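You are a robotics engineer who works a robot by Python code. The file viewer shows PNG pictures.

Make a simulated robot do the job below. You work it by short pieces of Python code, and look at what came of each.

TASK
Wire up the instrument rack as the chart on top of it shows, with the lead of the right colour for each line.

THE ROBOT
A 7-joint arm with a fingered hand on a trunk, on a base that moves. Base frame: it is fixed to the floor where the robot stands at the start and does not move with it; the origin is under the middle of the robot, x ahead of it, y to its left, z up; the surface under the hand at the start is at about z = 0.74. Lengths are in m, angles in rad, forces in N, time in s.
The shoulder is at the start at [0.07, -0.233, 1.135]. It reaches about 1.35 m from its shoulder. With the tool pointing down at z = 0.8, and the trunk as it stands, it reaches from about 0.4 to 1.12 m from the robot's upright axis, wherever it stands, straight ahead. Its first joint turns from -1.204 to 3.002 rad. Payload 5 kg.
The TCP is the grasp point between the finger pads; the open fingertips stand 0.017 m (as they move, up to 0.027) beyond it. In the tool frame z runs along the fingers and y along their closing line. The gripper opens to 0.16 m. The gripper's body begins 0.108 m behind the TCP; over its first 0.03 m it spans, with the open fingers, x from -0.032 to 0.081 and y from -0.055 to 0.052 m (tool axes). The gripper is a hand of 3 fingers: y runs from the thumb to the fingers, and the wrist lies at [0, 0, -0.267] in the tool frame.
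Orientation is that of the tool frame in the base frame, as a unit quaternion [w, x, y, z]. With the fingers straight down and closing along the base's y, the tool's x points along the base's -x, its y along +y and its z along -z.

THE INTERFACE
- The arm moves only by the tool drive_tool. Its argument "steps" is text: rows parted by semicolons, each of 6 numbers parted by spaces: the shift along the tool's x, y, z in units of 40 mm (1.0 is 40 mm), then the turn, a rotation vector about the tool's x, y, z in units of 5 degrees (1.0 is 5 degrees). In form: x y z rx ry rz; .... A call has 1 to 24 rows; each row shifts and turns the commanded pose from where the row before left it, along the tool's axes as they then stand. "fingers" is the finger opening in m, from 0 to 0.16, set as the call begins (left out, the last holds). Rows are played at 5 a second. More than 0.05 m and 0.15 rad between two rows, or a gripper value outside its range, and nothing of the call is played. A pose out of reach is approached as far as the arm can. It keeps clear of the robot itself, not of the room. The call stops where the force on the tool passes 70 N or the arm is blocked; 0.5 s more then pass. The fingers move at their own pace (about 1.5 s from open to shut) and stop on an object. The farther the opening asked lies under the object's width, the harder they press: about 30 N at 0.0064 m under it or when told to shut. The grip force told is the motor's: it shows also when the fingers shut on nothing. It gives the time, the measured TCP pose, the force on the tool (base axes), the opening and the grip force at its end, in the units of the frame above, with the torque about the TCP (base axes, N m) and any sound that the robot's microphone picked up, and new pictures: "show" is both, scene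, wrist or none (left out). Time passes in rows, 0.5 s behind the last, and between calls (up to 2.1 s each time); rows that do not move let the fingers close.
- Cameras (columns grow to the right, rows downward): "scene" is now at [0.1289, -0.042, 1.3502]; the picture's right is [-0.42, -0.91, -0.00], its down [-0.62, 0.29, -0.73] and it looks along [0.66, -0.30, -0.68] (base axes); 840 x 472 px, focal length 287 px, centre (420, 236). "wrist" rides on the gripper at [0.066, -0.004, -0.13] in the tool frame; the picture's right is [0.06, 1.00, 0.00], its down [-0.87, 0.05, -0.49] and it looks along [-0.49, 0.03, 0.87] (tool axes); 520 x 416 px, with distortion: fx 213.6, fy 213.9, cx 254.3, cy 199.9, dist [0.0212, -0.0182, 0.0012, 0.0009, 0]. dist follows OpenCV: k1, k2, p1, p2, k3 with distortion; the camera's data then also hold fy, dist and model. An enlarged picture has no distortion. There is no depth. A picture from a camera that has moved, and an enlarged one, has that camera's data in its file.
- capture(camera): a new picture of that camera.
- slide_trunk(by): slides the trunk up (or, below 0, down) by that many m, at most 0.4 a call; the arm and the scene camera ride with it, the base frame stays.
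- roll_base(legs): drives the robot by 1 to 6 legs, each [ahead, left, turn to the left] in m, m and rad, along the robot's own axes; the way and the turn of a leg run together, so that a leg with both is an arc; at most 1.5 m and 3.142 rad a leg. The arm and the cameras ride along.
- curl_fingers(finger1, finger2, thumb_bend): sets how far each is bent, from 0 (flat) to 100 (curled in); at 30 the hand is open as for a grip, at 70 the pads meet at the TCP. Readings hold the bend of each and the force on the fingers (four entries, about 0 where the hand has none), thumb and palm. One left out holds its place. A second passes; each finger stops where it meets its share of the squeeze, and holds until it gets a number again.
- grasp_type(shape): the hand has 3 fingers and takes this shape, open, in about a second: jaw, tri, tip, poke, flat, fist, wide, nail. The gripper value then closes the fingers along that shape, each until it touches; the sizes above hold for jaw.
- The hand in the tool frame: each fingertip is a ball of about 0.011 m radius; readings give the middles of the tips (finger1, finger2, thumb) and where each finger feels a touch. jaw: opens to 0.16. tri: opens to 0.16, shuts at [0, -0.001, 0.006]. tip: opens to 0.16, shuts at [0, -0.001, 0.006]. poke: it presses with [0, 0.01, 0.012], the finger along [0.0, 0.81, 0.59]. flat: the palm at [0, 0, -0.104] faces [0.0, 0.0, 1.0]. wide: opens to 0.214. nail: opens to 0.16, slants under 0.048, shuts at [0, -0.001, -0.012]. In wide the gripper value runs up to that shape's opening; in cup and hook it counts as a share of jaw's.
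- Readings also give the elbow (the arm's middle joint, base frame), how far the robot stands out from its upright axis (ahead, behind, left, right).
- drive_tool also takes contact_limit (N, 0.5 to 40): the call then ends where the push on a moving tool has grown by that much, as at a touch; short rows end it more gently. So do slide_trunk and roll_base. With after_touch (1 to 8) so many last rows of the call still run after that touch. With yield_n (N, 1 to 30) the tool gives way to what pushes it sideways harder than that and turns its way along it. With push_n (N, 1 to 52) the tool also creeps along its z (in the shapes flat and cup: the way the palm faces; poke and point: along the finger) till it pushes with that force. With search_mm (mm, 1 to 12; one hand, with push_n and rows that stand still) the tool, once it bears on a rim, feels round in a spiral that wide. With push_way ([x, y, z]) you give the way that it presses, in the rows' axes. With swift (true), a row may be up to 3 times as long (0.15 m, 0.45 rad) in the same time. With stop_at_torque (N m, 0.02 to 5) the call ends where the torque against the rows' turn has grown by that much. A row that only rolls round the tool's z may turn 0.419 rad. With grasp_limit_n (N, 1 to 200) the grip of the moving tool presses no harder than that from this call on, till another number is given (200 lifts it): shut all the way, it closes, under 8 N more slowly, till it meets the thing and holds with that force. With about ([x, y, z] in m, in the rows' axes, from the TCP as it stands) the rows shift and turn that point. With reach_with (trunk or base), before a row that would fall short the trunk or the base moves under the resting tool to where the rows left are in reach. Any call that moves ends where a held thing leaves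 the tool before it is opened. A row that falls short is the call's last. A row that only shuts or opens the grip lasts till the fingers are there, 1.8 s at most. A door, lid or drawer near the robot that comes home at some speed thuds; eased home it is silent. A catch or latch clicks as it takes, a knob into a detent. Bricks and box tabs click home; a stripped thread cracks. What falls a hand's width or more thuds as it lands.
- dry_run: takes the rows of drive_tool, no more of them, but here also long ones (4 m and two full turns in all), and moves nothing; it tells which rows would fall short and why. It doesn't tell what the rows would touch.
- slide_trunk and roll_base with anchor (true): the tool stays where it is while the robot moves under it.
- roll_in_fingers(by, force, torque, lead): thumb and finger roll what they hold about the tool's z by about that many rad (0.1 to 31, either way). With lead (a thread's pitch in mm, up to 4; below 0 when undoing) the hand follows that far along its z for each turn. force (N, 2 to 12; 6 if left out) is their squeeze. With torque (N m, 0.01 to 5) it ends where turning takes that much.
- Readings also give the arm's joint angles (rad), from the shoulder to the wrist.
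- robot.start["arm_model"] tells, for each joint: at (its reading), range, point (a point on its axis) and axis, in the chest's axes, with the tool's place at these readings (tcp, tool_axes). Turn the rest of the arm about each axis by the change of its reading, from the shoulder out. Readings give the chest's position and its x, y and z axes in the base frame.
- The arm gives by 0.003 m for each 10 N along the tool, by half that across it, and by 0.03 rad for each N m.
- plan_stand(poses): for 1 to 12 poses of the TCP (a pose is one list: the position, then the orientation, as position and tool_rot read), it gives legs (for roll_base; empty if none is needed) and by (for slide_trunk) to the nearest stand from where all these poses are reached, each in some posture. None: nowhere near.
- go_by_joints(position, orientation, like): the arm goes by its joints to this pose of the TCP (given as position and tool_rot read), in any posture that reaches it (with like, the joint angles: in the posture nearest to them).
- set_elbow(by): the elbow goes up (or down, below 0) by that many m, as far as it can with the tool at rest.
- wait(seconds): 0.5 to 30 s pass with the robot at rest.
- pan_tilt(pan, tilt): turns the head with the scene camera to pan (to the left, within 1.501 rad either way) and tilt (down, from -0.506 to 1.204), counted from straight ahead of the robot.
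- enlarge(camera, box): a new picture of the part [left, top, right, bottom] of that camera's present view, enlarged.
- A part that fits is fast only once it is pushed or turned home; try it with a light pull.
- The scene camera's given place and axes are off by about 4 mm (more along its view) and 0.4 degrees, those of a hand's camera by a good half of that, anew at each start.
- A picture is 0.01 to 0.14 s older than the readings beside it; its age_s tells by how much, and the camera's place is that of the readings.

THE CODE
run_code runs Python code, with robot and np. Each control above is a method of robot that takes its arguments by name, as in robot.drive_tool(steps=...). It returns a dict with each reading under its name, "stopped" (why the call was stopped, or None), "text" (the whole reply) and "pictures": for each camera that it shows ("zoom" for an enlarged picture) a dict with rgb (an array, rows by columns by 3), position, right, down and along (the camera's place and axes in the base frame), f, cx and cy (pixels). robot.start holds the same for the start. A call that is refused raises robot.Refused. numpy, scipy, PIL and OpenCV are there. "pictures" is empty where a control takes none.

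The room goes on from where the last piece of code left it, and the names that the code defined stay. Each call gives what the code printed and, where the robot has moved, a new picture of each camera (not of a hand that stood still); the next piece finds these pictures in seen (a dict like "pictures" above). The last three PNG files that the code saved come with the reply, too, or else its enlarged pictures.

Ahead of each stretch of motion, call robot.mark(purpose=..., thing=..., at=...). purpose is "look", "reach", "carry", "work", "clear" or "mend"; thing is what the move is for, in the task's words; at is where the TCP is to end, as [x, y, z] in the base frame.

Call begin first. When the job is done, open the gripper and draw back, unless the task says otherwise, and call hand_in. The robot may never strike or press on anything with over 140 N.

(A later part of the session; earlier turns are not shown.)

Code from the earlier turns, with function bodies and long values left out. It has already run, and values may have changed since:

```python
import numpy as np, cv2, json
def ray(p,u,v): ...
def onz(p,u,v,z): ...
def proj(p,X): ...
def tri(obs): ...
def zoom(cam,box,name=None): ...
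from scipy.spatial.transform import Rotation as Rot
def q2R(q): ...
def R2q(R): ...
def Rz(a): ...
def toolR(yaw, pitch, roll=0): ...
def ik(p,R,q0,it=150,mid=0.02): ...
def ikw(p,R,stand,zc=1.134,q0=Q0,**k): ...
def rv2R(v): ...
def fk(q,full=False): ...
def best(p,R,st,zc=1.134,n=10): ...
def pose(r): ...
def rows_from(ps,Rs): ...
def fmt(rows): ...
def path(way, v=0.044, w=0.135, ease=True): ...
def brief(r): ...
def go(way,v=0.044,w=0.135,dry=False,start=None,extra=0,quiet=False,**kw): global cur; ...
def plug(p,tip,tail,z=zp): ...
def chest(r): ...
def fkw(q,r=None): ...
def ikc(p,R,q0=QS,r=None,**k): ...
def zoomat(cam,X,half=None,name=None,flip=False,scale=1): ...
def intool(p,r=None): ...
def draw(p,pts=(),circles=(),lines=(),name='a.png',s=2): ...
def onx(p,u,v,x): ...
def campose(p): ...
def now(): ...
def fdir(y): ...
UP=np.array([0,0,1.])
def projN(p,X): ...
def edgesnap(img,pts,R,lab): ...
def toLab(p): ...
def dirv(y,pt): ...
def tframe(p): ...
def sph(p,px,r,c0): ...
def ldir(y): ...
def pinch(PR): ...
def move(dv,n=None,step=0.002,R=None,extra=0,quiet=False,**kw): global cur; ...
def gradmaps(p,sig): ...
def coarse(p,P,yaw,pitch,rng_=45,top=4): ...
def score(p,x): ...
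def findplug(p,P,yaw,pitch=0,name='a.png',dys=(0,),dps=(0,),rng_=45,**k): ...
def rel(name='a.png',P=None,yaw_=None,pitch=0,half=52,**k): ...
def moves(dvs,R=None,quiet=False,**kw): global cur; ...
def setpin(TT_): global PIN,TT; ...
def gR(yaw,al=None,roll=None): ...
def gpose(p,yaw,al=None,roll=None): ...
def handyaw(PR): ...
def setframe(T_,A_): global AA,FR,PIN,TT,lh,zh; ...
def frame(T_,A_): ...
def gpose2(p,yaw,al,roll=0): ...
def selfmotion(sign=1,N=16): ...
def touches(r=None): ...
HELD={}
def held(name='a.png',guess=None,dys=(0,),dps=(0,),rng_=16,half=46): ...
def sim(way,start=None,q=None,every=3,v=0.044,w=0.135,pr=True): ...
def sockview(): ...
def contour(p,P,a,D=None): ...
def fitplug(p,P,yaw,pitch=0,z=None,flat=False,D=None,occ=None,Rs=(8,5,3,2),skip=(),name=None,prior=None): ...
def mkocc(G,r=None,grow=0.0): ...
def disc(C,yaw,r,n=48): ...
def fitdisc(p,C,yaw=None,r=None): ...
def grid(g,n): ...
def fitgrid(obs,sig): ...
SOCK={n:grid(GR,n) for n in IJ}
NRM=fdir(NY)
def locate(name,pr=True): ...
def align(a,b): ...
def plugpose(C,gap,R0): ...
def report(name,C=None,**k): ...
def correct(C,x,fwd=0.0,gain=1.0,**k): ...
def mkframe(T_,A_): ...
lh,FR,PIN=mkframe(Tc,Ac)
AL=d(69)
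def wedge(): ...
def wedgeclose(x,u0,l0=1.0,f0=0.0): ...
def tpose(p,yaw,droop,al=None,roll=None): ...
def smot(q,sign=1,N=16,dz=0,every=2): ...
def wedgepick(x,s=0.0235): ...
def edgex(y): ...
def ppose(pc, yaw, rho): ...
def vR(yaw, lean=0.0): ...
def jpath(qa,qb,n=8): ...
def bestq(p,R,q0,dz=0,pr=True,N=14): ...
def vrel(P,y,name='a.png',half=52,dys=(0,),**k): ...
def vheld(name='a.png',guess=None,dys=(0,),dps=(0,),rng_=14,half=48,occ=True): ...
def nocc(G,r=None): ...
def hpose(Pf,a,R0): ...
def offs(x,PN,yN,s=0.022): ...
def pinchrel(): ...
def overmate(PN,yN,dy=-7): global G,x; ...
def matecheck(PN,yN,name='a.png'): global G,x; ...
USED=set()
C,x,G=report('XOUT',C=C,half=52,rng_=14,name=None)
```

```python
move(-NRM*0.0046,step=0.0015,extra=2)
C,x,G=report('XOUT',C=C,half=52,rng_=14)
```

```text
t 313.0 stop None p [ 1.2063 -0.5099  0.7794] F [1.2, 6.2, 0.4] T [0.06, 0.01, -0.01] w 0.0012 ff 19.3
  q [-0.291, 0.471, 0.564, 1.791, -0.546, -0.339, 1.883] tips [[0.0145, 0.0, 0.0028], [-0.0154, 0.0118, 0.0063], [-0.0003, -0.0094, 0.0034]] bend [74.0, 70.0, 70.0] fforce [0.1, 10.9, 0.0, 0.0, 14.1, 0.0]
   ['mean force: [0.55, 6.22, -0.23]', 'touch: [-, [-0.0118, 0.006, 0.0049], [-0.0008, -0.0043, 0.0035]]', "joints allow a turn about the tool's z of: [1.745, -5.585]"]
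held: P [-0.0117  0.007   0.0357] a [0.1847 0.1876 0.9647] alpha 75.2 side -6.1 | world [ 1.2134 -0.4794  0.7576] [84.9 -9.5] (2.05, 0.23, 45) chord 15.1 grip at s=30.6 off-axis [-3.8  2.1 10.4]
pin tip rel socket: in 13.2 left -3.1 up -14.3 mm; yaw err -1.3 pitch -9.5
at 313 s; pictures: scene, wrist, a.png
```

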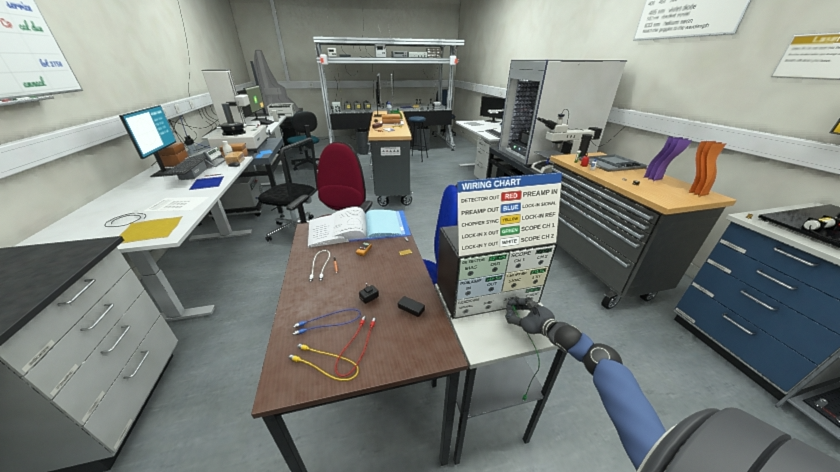

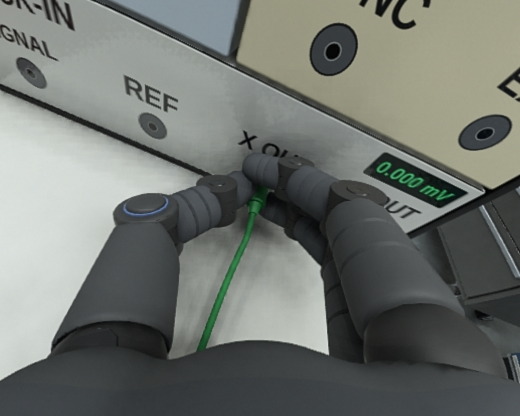

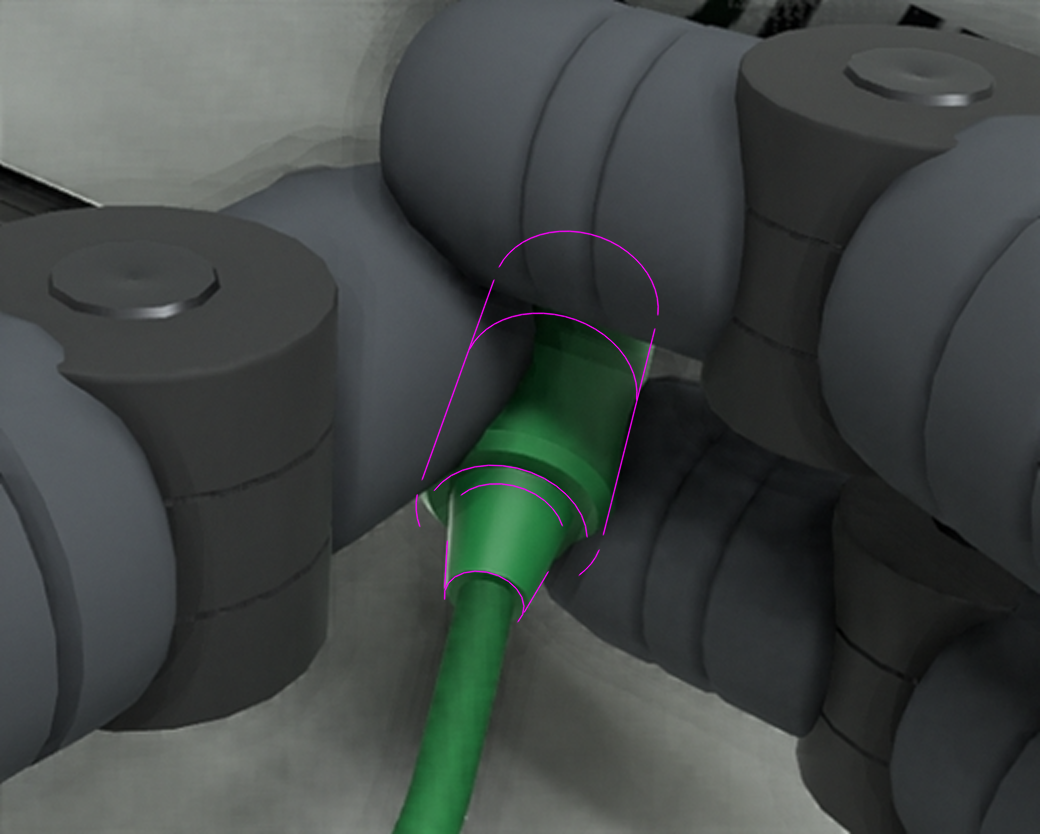

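```python
USED.add('XOUT');HELD.clear()
PR=now()
robot.mark(purpose='clear',thing='green plug in LOCK-IN X OUT',at=list(PR[0]-NRM*0.08+UP*0.06))
moves([NRM*0.002,0*UP,0*UP],fingers=0.025,quiet=True)
go([(PR[0]-NRM*0.02+UP*0.022,PR[1]),(PR[0]-NRM*0.08+UP*0.06,PR[1])],start=now(),v=0.03,extra=1)
Z=zoomat('scene',np.array([1.22,-0.62,0.66]),half=130,name='b.png',scale=2)
```

```text
t 315.7 stop None p [ 1.2    -0.5855  0.8416] F [-0.3, 0.7, -1.0] T [-0.02, 0.02, 0.03] w 0.0252 ff 0.0
  q [-0.431, 0.457, 0.689, 1.993, -0.632, -0.372, 2.009] tips [[0.014, 0.0233, 0.0061], [-0.0144, 0.0232, 0.0062], [0.0002, -0.0245, 0.0049]] bend [64.0, 64.0, 64.0] fforce [0.0, 0.0, 0.1, 0.0, 0.0, 0.0]
   ["joints allow a turn about the tool's z of: [1.222, -5.411]"]
  err [0.001  0.0034 0.0017] [-0.14 -0.   -0.2 ]
at 316 s; pictures: scene, wrist, b.png
```

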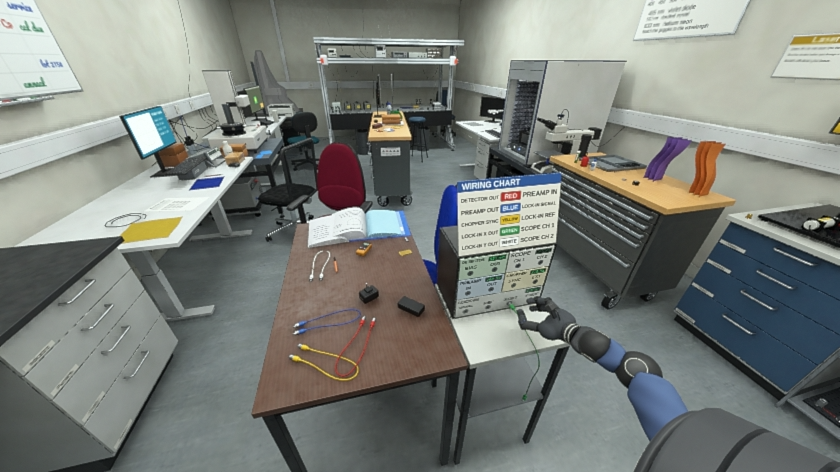

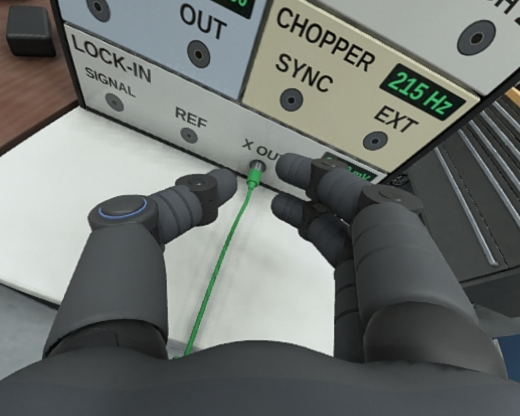

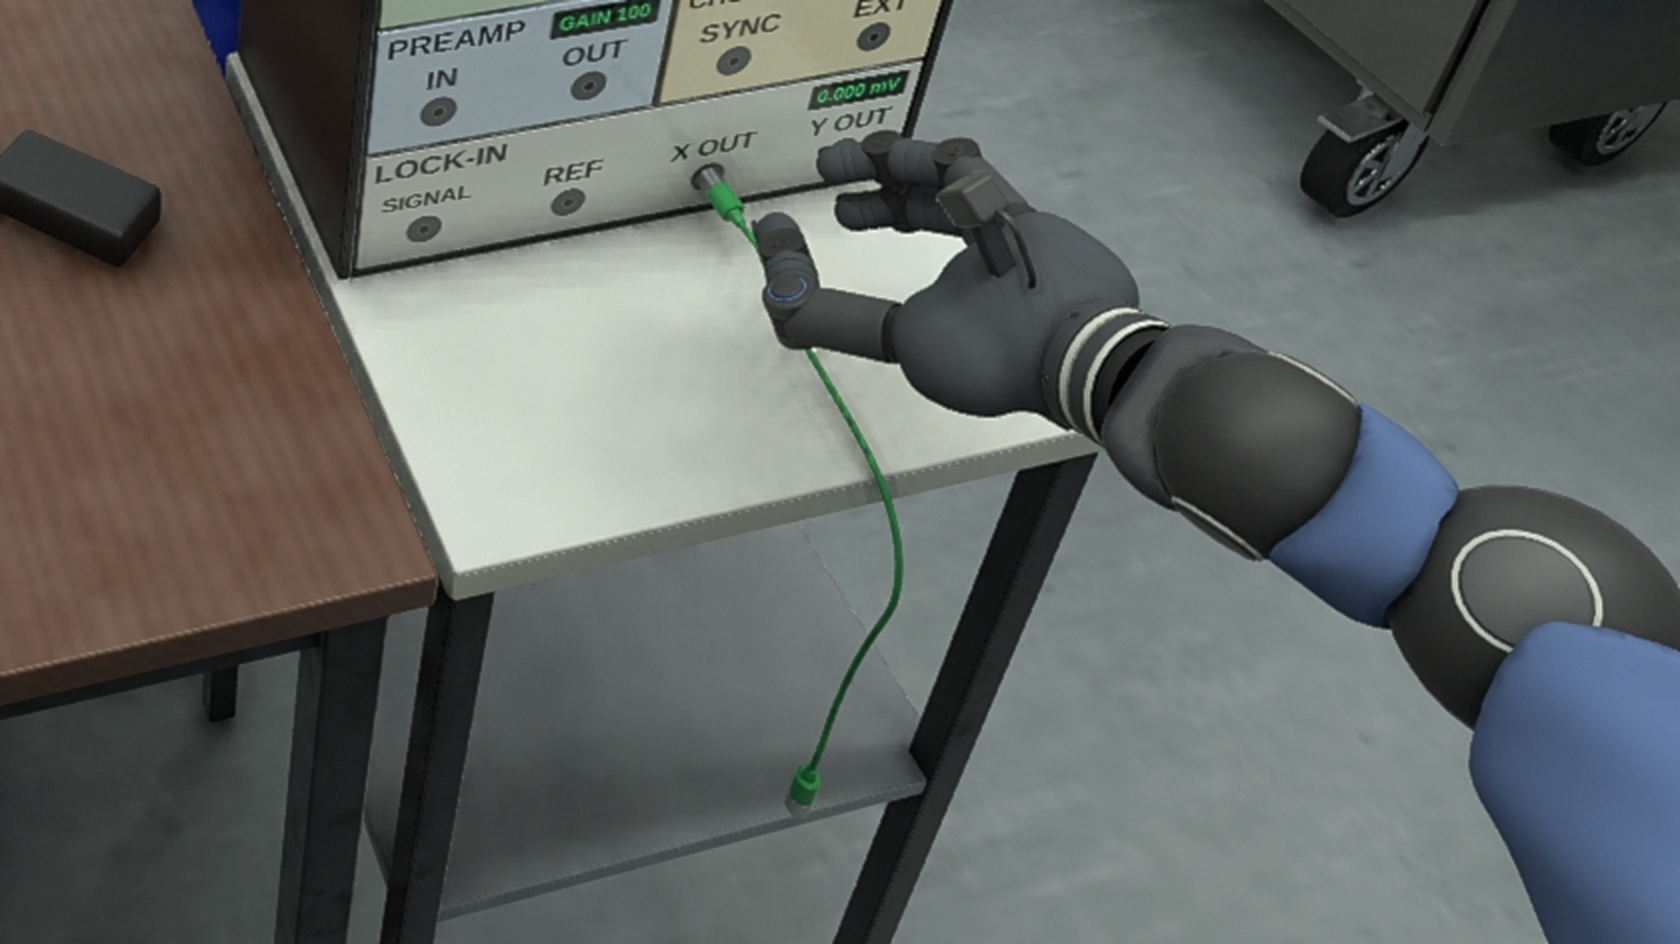

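```python
def frameR(f,u):
    f=np.array(f,float)/np.linalg.norm(f);u=np.array(u,float);u=u-f*(u@f);u/=np.linalg.norm(u);return np.stack([f,np.cross(u,f),u],1)
def fpose(p,Fw,al=None,roll=None):
    R=Fw@gR(0,al,roll);return np.array(p,float)-R@PIN,R
def rotpic(G,Q):
    H=dict(G)
    for k in('position','right','down','along'):H[k]=Q@np.array(G[k])
    return H
def gfind(G,P,a,u,name='a.png',occ=True,**k):
    Q=frameR(a,u).T;H=rotpic(G,Q)
    x,q=findplug(H,Q@P,0,0,name=name,occ=mkocc(H) if occ else None,**k)
    return Q.T@x[:3],Q.T@dirv(*x[3:]),q
def rollway(A,B,sign,n=3):
    # waypoints from A to B that roll about the tool's z in the given sense
    z0,z1=A[1][:,2],B[1][:,2];S=align(z0,z1);Rr=(S@A[1]).T@B[1];ang=np.arctan2(Rr[1,0],Rr[0,0])
    if ang*sign<0 and abs(ang)>0.5:ang+=2*np.pi*sign
    sv=Rot.from_matrix(S).as_rotvec()
    return lambda t,tr=None:Rot.from_rotvec(sv*t).as_matrix()@A[1]@Rz(ang*(t if tr is None else tr)),ang
SOFF=SOCK['XOUT']-onz(Z,707/2,177/2,0.7709);print('scene offset',SOFF)
o_,d_=ray(Z,799/2,808/2)
for yy in(-0.68,-0.70,-0.72):print(o_+d_*(yy-SOFF[1]-o_[1])/d_[1]+SOFF)
PH=o_+d_*(-0.695-SOFF[1]-o_[1])/d_[1]+SOFF
FH=frameR(-UP,-NRM)
hov=fpose(PH+UP*0.075-NRM*0.05,FH)
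PR=now();f,ang=rollway(PR,hov,-1);print(np.degrees(ang))
way=[(np.array([1.195,-0.70,0.86]),f(0.15,0.25)),(np.array([1.19,-0.79,0.80]),f(0.45,0.55)),(np.array([hov[0][0],-0.785,0.66]),f(0.8,0.85)),hov]
q1=sim(way,start=PR,every=3);go(way,start=PR,dry=True)
```

```text
scene offset [ 0.0119  0.0028 -0.    ]
[ 1.2112 -0.68    0.4347]
[ 1.1872 -0.7     0.4831]
[ 1.1631 -0.72    0.5316]
-183.8115107946187
3 tcp [ 1.2  -0.64  0.86] q [-0.57  0.5   0.73  2.07 -0.64 -0.36  1.79] elbow [ 1.15 -1.38  0.92] wrist [ 1.21 -0.88  0.97] 
6 tcp [ 1.2  -0.69  0.86] q [-0.71  0.53  0.77  2.16 -0.63 -0.37  1.48] elbow [ 1.17 -1.43  0.96] wrist [ 1.2  -0.92  0.99] 
9 tcp [ 1.19 -0.74  0.85] q [-0.84  0.56  0.8   2.2  -0.65 -0.36  1.17] elbow [ 1.2  -1.46  1.01] wrist [ 1.21 -0.96  1.  ] 
12 tcp [ 1.19 -0.78  0.82] q [-0.94  0.58  0.79  2.22 -0.65 -0.38  0.83] elbow [ 1.21 -1.48  1.05] wrist [ 1.2  -0.98  1.  ] 
15 tcp [ 1.19 -0.79  0.79] q [-0.97  0.65  0.73  2.2  -0.64 -0.44  0.49] elbow [ 1.24 -1.47  1.07] wrist [ 1.2  -0.98  0.98] 
18 tcp [ 1.19 -0.79  0.74] q [-0.97  0.76  0.64  2.13 -0.64 -0.46  0.17] elbow [ 1.27 -1.43  1.09] wrist [ 1.2  -0.95  0.95] 
21 tcp [ 1.19 -0.79  0.67] q [-0.93  0.87  0.48  2.04 -0.59 -0.52 -0.15] elbow [ 1.3  -1.38  1.1 ] wrist [ 1.2  -0.92  0.9 ] 
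24 tcp [ 1.19 -0.77  0.59] q [-0.77  1.    0.22  1.89 -0.58 -0.53 -0.45] elbow [ 1.33 -1.29  1.1 ] wrist [ 1.19 -0.88  0.84] 
26 tcp [ 1.19 -0.75  0.55] q [-0.61  1.03  0.04  1.78 -0.59 -0.53 -0.6 ] elbow [ 1.33 -1.25  1.08] wrist [ 1.19 -0.85  0.8 ] 
26 rows: every row is in reach
fingertips at the last pose, as now bent (base frame): [[1.179, -0.774, 0.534], [1.168, -0.748, 0.544], [1.217, -0.744, 0.547]]
at 316 s; pictures: scene, wrist
```

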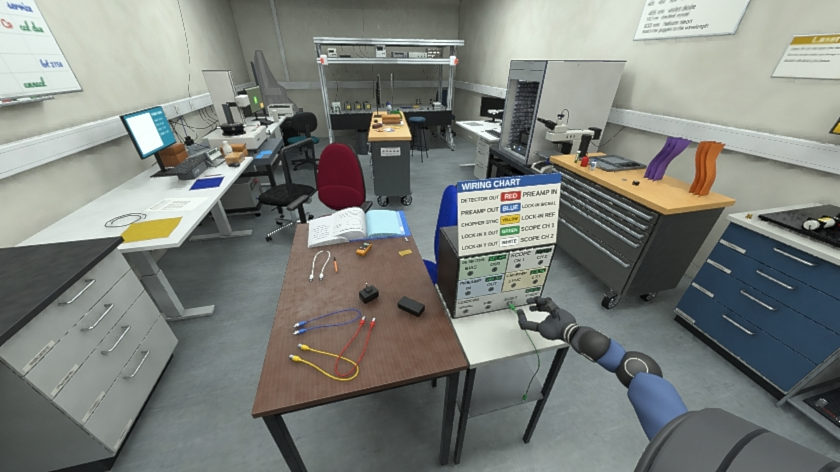

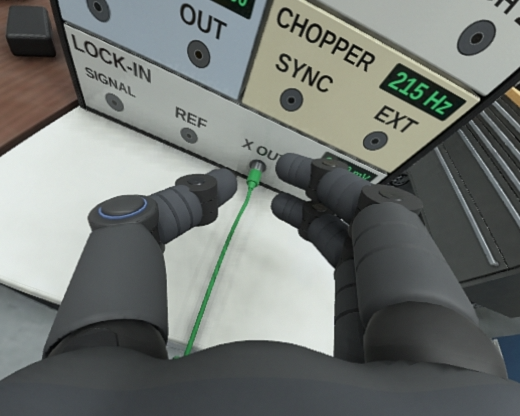

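```python
robot.mark(purpose='reach',thing='green lead, second plug',at=list(PH+UP*0.024))
go(way,start=PR,fingers=0.02,extra=1)
G=zoomat('wrist',PH+UP*0.02,half=90,name='a.png',scale=2)
Z=zoomat('scene',PH+UP*0.04,half=70,name='b.png')
```

```text
t 323.1 stop None p [ 1.1952 -0.7535  0.5481] F [0.6, 0.5, 0.2] T [0.03, 0.02, -0.02] w 0.0193 ff 0.0
  q [-0.614, 0.941, 0.131, 1.789, -0.654, -0.578, -0.672] tips [[0.0147, 0.0196, 0.0068], [-0.0153, 0.0203, 0.0064], [0.0007, -0.0222, 0.0046]] bend [65.0, 65.0, 65.0] fforce [0.0, 0.0, 0.0, 0.0, 0.0, 0.0]
   ["joints allow a turn about the tool's z of: [5.236, -2.618]"]
  err [ 0.0023  0.0001 -0.0006] [ 0.03 -0.25  0.  ]
at 323 s; pictures: scene, wrist, a.png, b.png
```

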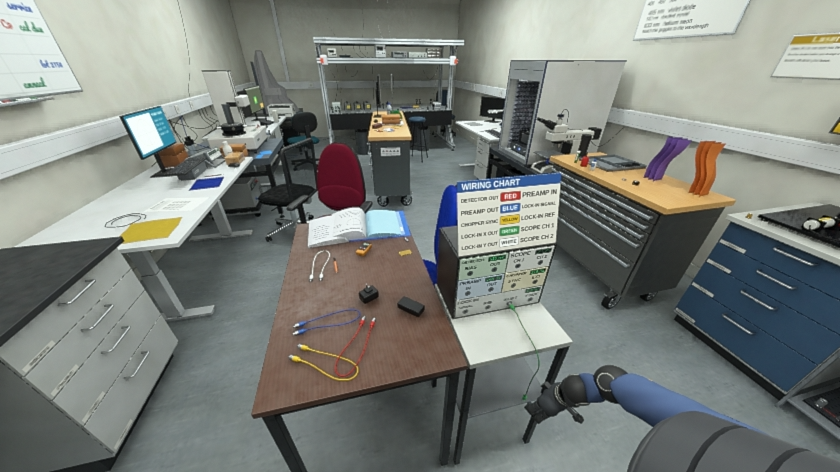

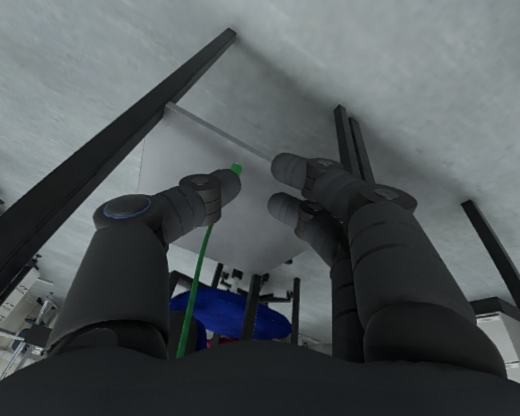

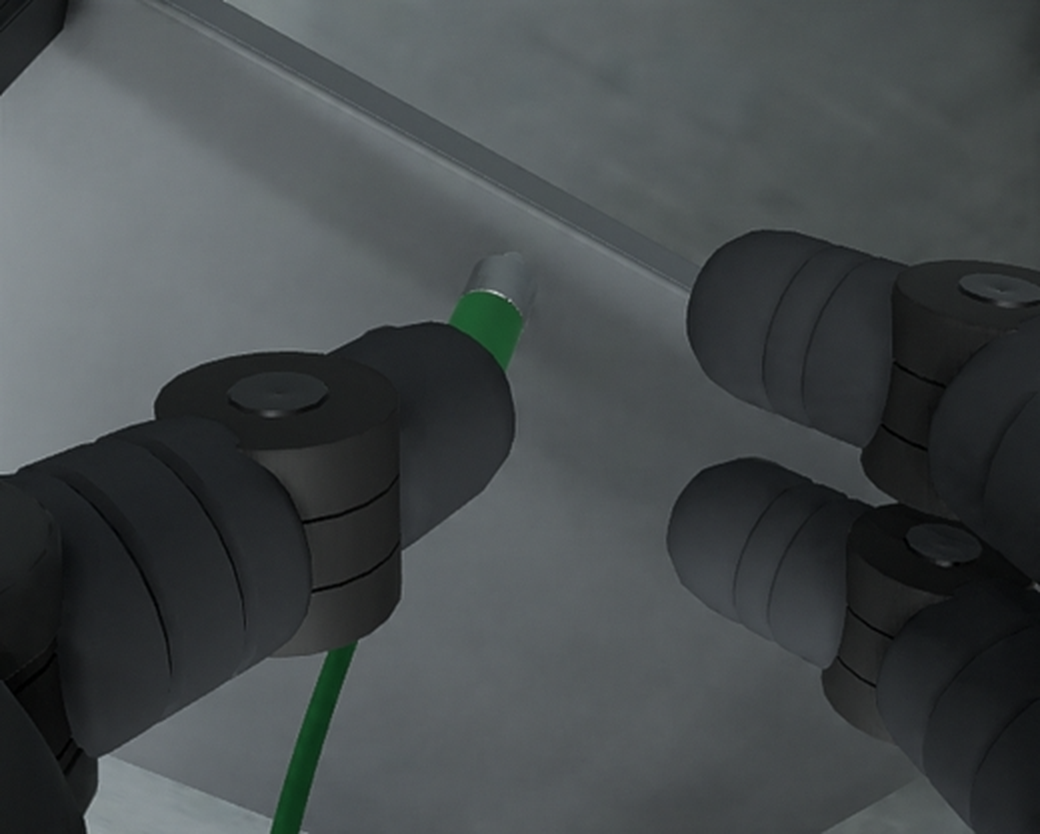

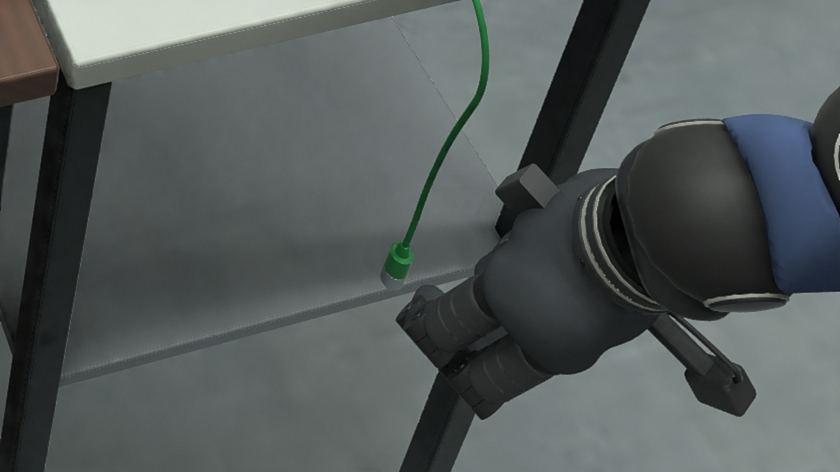

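```python
def shifted(Z):
    H=dict(Z);H['position']=np.array(Z['position'])+SOFF;return H
X,e=tri([(shifted(Z),392,280),(G,503/2,277/2)]);print(X,e)
G=zoomat('wrist',X+UP*0.018,half=46)
Pp,ap,q=gfind(G,X,-UP,-NRM,rng_=25,dys=(-5,0,5),dps=(0,));print(Pp,ap,q)
Ps,as_,q=gfind(shifted(Z),Pp,ap,-NRM,rng_=8,name='b.png',occ=False);print(Ps,as_,q)
```

```text
[ 1.2041 -0.6849  0.4468] [array([-0.3,  2. ]), array([-2.3,  1.6])]
[ 1.2027 -0.6842  0.446 ] [-0.0464 -0.0264 -0.9986] (1.68, 0.02, 76)
[ 1.2246 -0.6665  0.4057] [-0.121  -0.0577 -0.991 ] (4.02, 0.24, 159)
at 323 s; pictures: a.png, b.png
```

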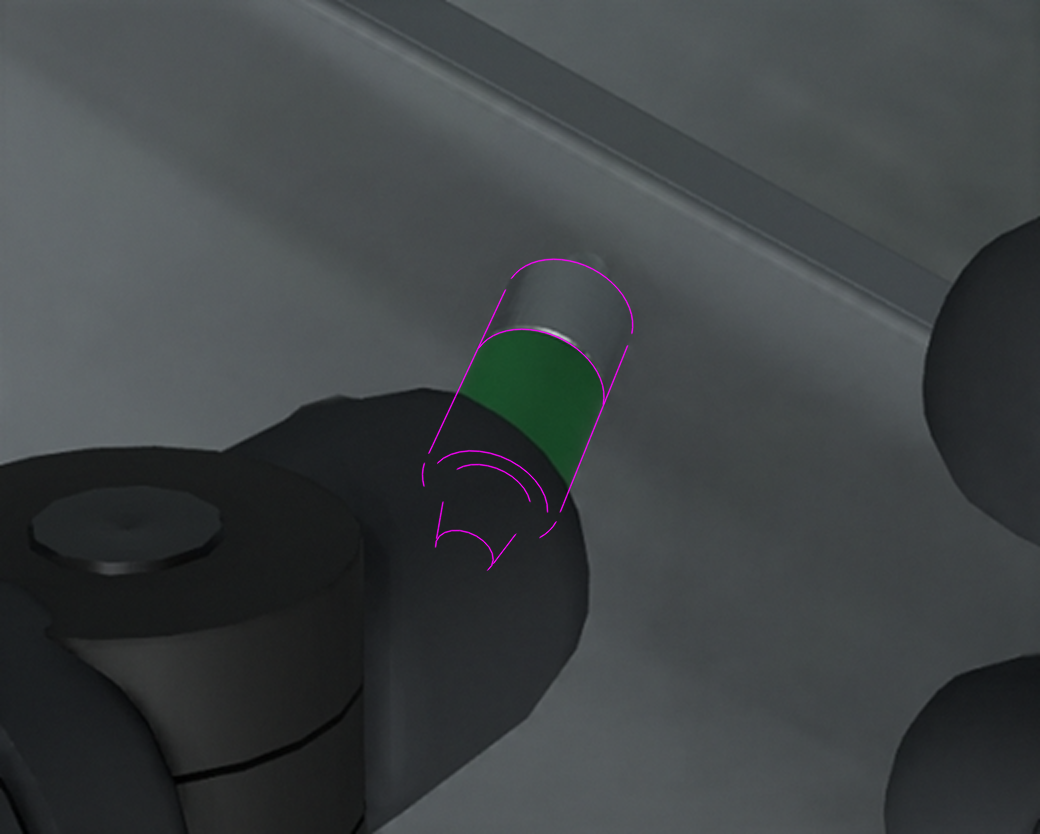

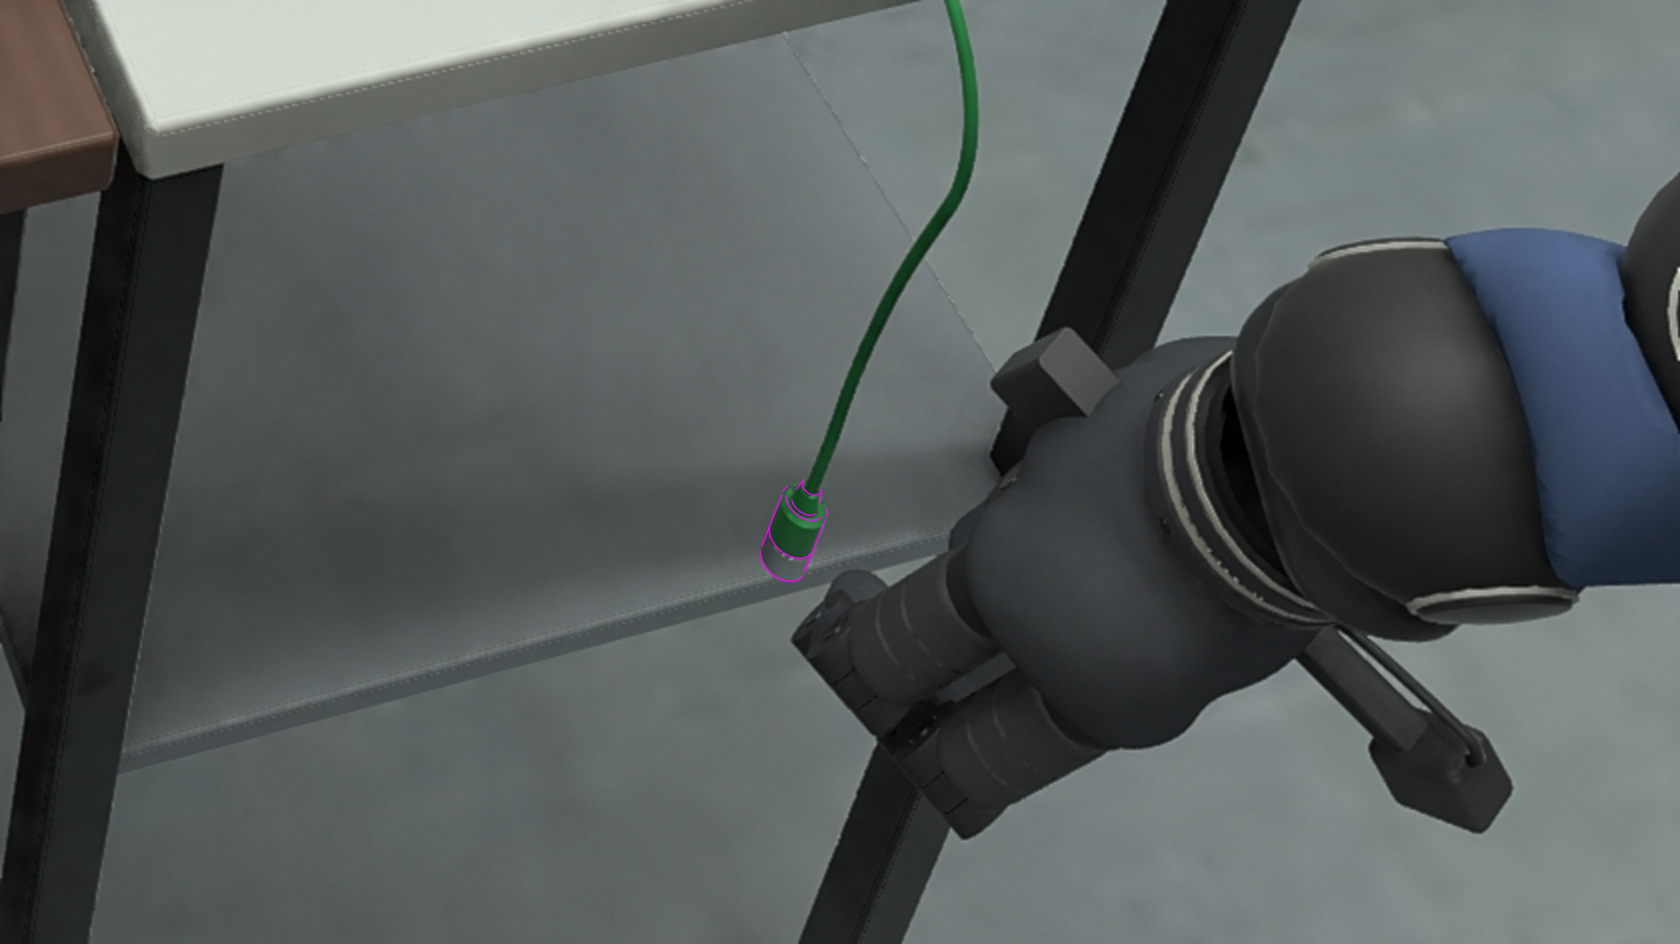

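```python
def hangrel(Pp,ap,name='a.png',half=48,rng_=20,**k):
    G=zoomat('wrist',Pp-ap*0.018,half=half)
    Pp,ap,q=gfind(G,Pp,ap,-NRM,rng_=rng_,name=name,**k);P0,R0=campose(G);Fw=frameR(ap,R0@FR@np.array([-np.sin(AL),0,-np.cos(AL)]))
    HELD['P']=R0.T@(Pp-P0);HELD['a']=R0.T@ap;v=pinch((P0,R0))-Pp;a=FR.T@HELD['a']
    print('plug',Pp,ap.round(3),q,'| pinch rel front f,l,u',(Fw.T@v*1e3).round(1),'alpha %.1f side %.1f'%(np.degrees(np.arctan2(a[2],-a[0])),np.degrees(np.arcsin(a[1]))));pinchrel()
    return Pp,ap,Fw
ap=(ap+(-UP))/2;ap/=np.linalg.norm(ap)
FH=frameR(ap,-NRM)
go([fpose(Pp+FH@np.array([-0.036,0.001,0.020]),FH)],start=now(),v=0.025,extra=1)
Pp,ap,Fw=hangrel(Pp,ap,dys=(-3,0,3))
```

```text
t 324.6 stop None p [ 1.2072 -0.7128  0.4863] F [-0.2, -0.5, 0.1] T [0.0, 0.0, -0.01] w 0.0193 ff 0.0
  q [-0.424, 0.899, 0.005, 1.583, -0.658, -0.513, -0.759] tips [[0.0147, 0.0196, 0.0068], [-0.0153, 0.0203, 0.0064], [0.0007, -0.0222, 0.0046]] bend [65.0, 65.0, 65.0] fforce [0.1, 0.0, 0.0, 0.1, 0.1, 0.0]
   ["joints allow a turn about the tool's z of: [5.76, -2.618]"]
  err [ 0.0008 -0.0004  0.0013] [-0.18 -0.08 -0.02]
plug [ 1.2039 -0.6848  0.4486] [-0.046 -0.019 -0.999] (3.35, 0.17, 154) | pinch rel front f,l,u [-35.3   2.3  19.4] alpha 68.6 side -1.3
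plug above thumb-finger2 line by -19.6 mm; s of tips [23.7 33.6 37.4] dist [46.4 29.6 30.3]
at 325 s; pictures: scene, wrist, a.png
```

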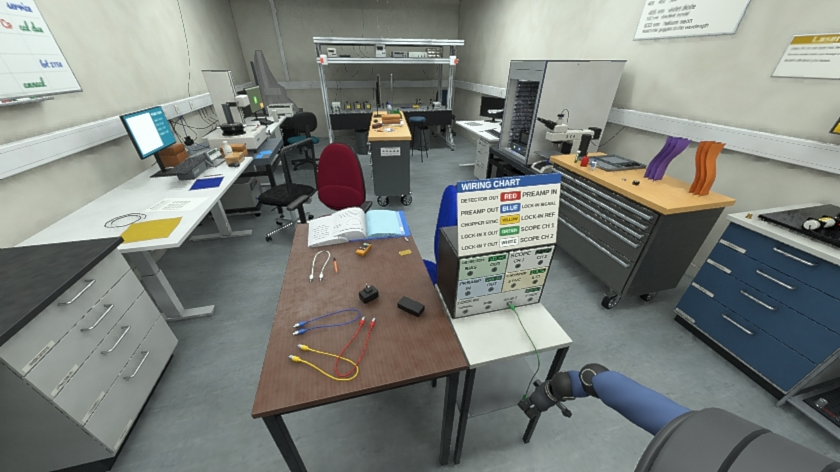

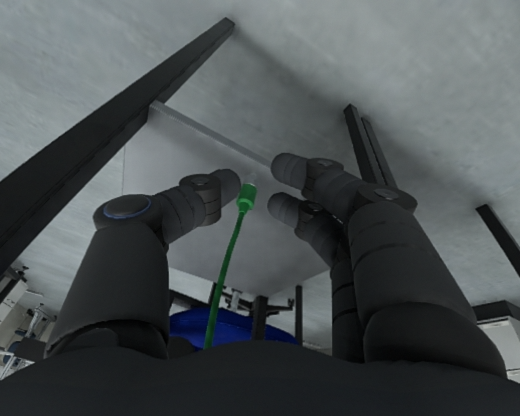

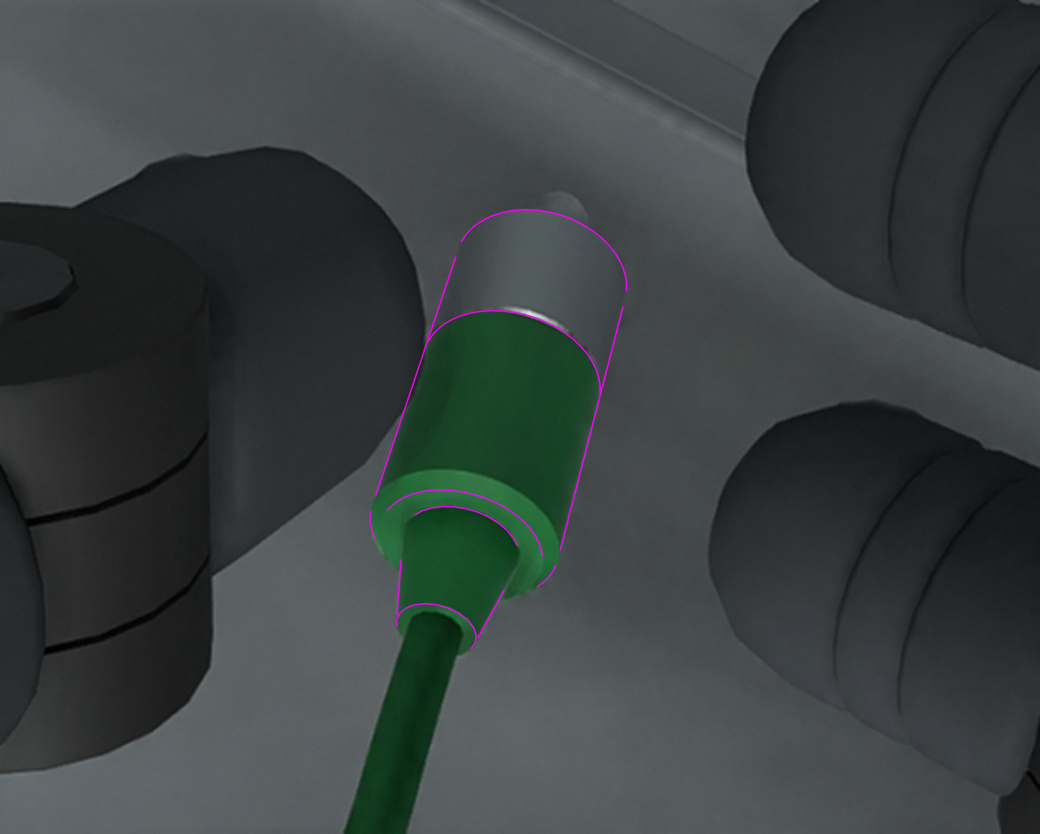

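```python
FH=frameR(ap,-NRM)
go([fpose(Pp+FH@np.array([-0.0245,0.0015,0.0]),FH)],start=now(),v=0.009,fingers=0.014,extra=1)
Pp,ap,Fw=hangrel(Pp,ap)
```

```text
t 326.0 stop None p [ 1.2082 -0.6939  0.4736] F [-0.1, -0.2, 0.7] T [0.02, -0.02, 0.01] w 0.0133 ff 0.0
  q [-0.356, 0.887, -0.026, 1.517, -0.677, -0.489, -0.775] tips [[0.0153, 0.0168, 0.0057], [-0.0149, 0.0166, 0.0062], [-0.0005, -0.0186, 0.0042]] bend [67.0, 67.0, 67.0] fforce [0.0, 0.1, 0.0, 0.1, 0.0, 0.0]
   ["joints allow a turn about the tool's z of: [6.283, -2.618]"]
  err [-0.0015 -0.0008 -0.0022] [-0.14 -0.37 -0.04]
plug [ 1.2041 -0.6917  0.4597] [-0.086  0.085 -0.993] (2.16, 0.28, 85) | pinch rel front f,l,u [-9.8 -1.  -7.7] alpha 74.6 side -3.5
plug above thumb-finger2 line by 8.0 mm; s of tips [ 2.2  8.3 12.5] dist [19.9 19.5 21.6]
at 326 s; pictures: scene, wrist, a.png
```

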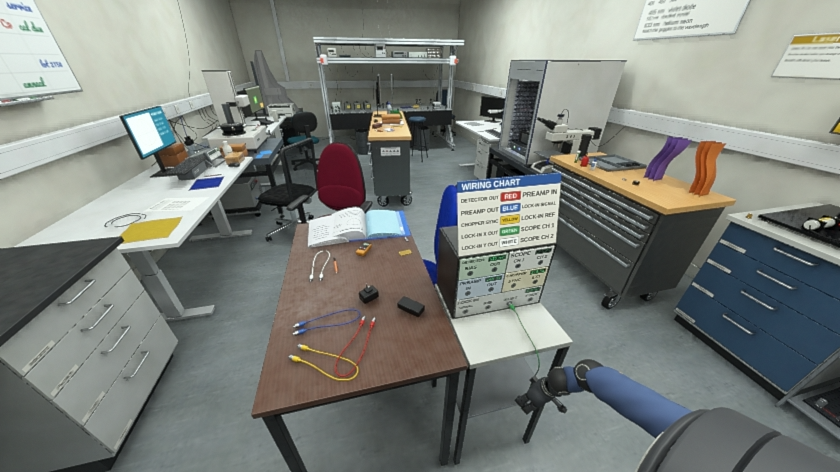

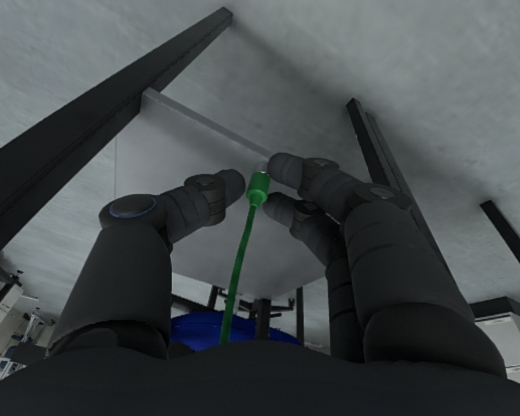

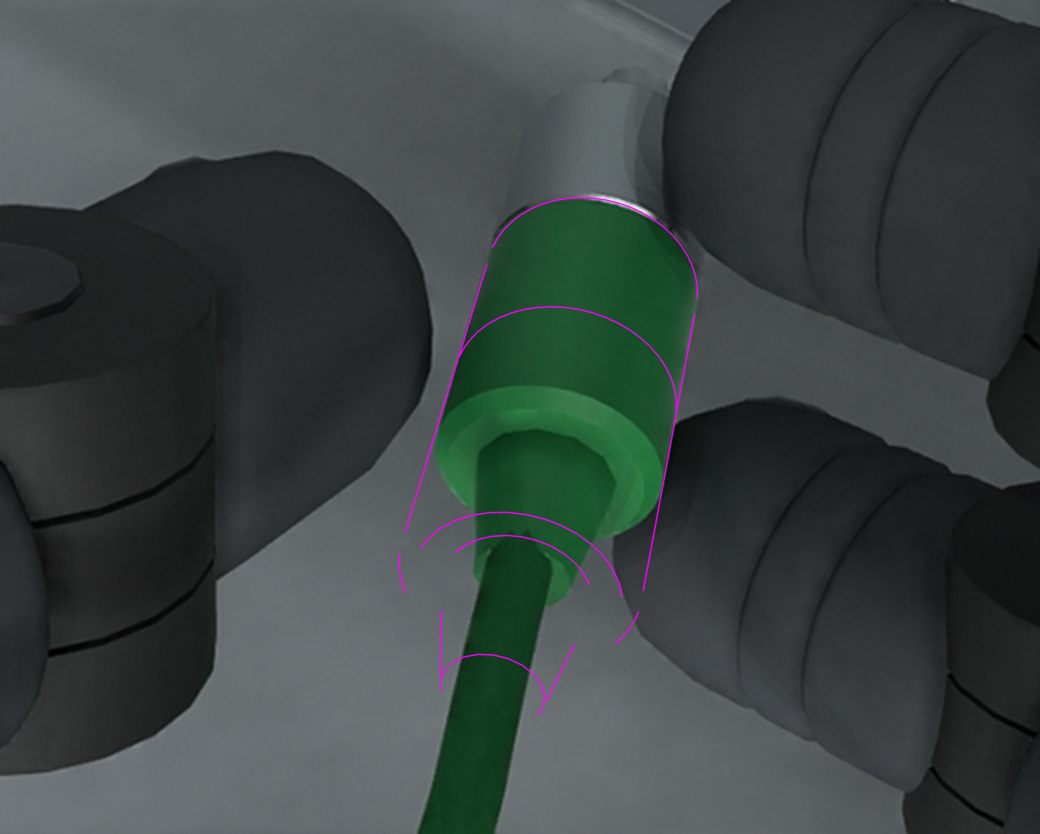

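```python
P0_=np.array([1.2039,-0.6848,0.4486]);a0_=np.array([-0.046,-0.019,-0.999])
def hangfit(P0_,a0_,offs_=((0,0),(0,6),(0,12),(0,-6)),name='a.png',half=52,**k):
    G=zoomat('wrist',P0_-a0_*0.018,half=half);Fw=frameR(a0_,-NRM);c=[]
    for l_,u_ in offs_:
        Pp,ap,q=gfind(G,P0_+Fw@np.array([0,l_,u_])*1e-3,a0_,-NRM,rng_=24,name=None,**k);c.append((q[0],Pp,ap,q))
    c.sort(key=lambda t:-t[0]);_,Pp,ap,q=c[0]
    if name:draw(G,lines=[cc for n,cc in contour(G,Pp,ap)],name=name)
    P0,R0=campose(G);Fw=frameR(ap,R0@FR@np.array([-np.sin(AL),0,-np.cos(AL)]))
    HELD['P']=R0.T@(Pp-P0);HELD['a']=R0.T@ap;v=pinch((P0,R0))-Pp;a=FR.T@HELD['a']
    print('plug',Pp,ap.round(3),q,'| pinch rel front f,l,u',(Fw.T@v*1e3).round(1),'alpha %.1f side %.1f'%(np.degrees(np.arctan2(a[2],-a[0])),np.degrees(np.arcsin(a[1]))));pinchrel()
    return Pp,ap,Fw
Pp,ap,Fw=hangfit(P0_,a0_)
Pp,ap,Fw=hangfit(Pp,ap,offs_=((0,0),(0,5),(0,-5)),name='b.png')
```

```text
plug [ 1.2021 -0.6788  0.4479] [-0.053  0.011 -0.999] (3.52, 0.1, 152) | pinch rel front f,l,u [-22.5   2.7   5.4] alpha 70.7 side -1.0
plug above thumb-finger2 line by -5.4 mm; s of tips [13.2 21.6 24.5] dist [32.1 16.9 22.7]
plug [ 1.2021 -0.6787  0.4477] [-0.053  0.01  -0.999] (3.61, 0.12, 156) | pinch rel front f,l,u [-22.7   2.7   5.6] alpha 70.6 side -1.0
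plug above thumb-finger2 line by -5.6 mm; s of tips [13.3 21.8 24.7] dist [32.3 16.9 22.7]
at 327 s; pictures: a.png, b.png
```

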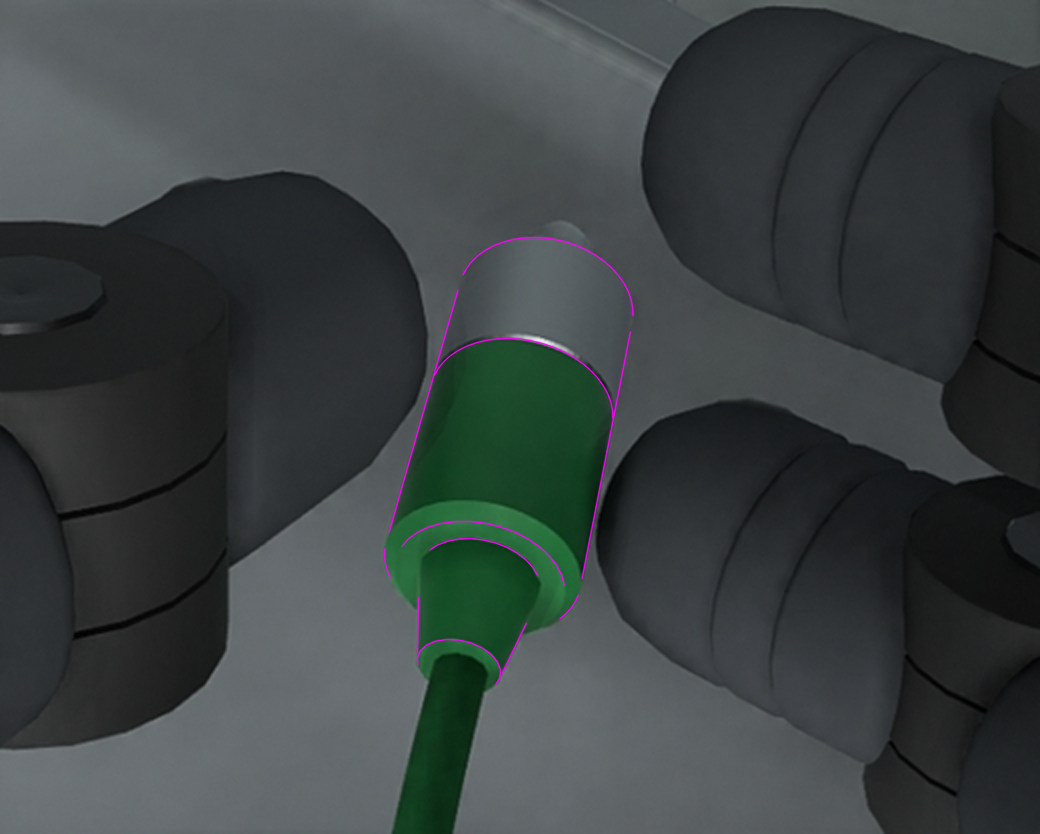

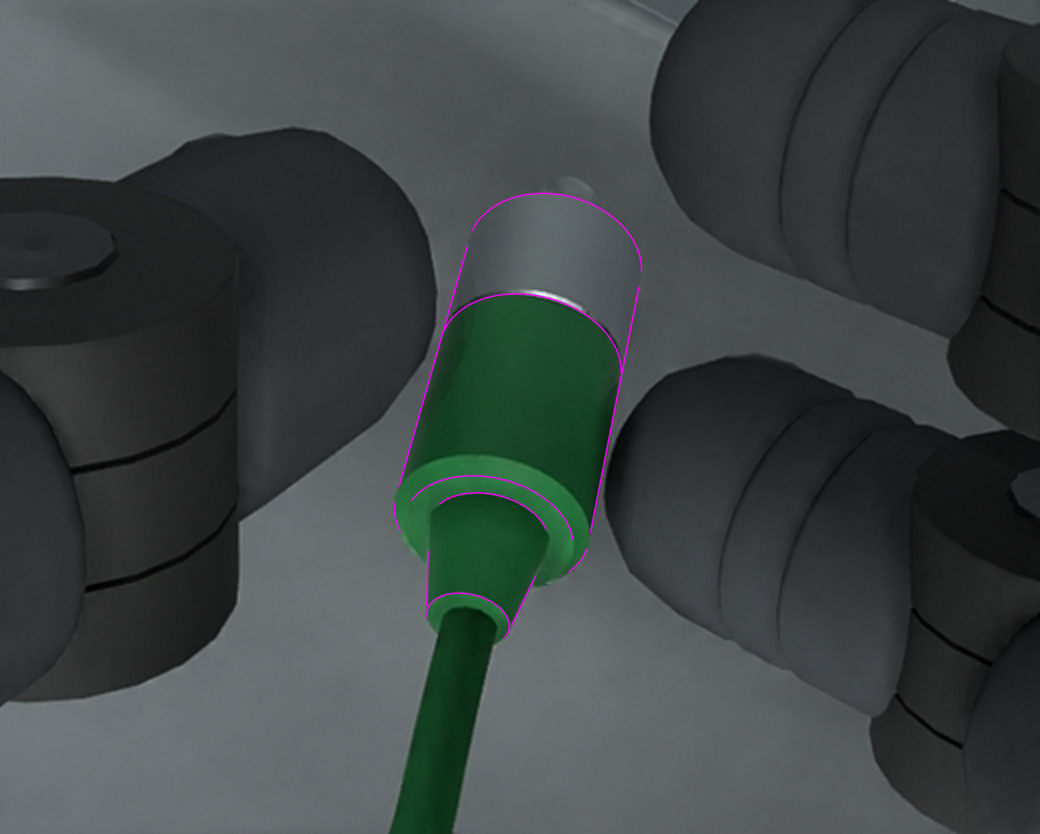

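```python
cur=robot.wait(seconds=0.8)
Pp,ap,Fw=hangfit(Pp,ap,offs_=((0,0),(0,6),(0,12)))
```

```text
plug [ 1.2032 -0.6855  0.4479] [-0.05  -0.008 -0.999] (3.51, 0.02, 155) | pinch rel front f,l,u [-22.5   0.8  -0.7] alpha 69.7 side -0.6
plug above thumb-finger2 line by 0.8 mm; s of tips [12.7 21.7 24.4] dist [26.  17.1 21. ]
at 328 s; pictures: scene, wrist, a.png
```

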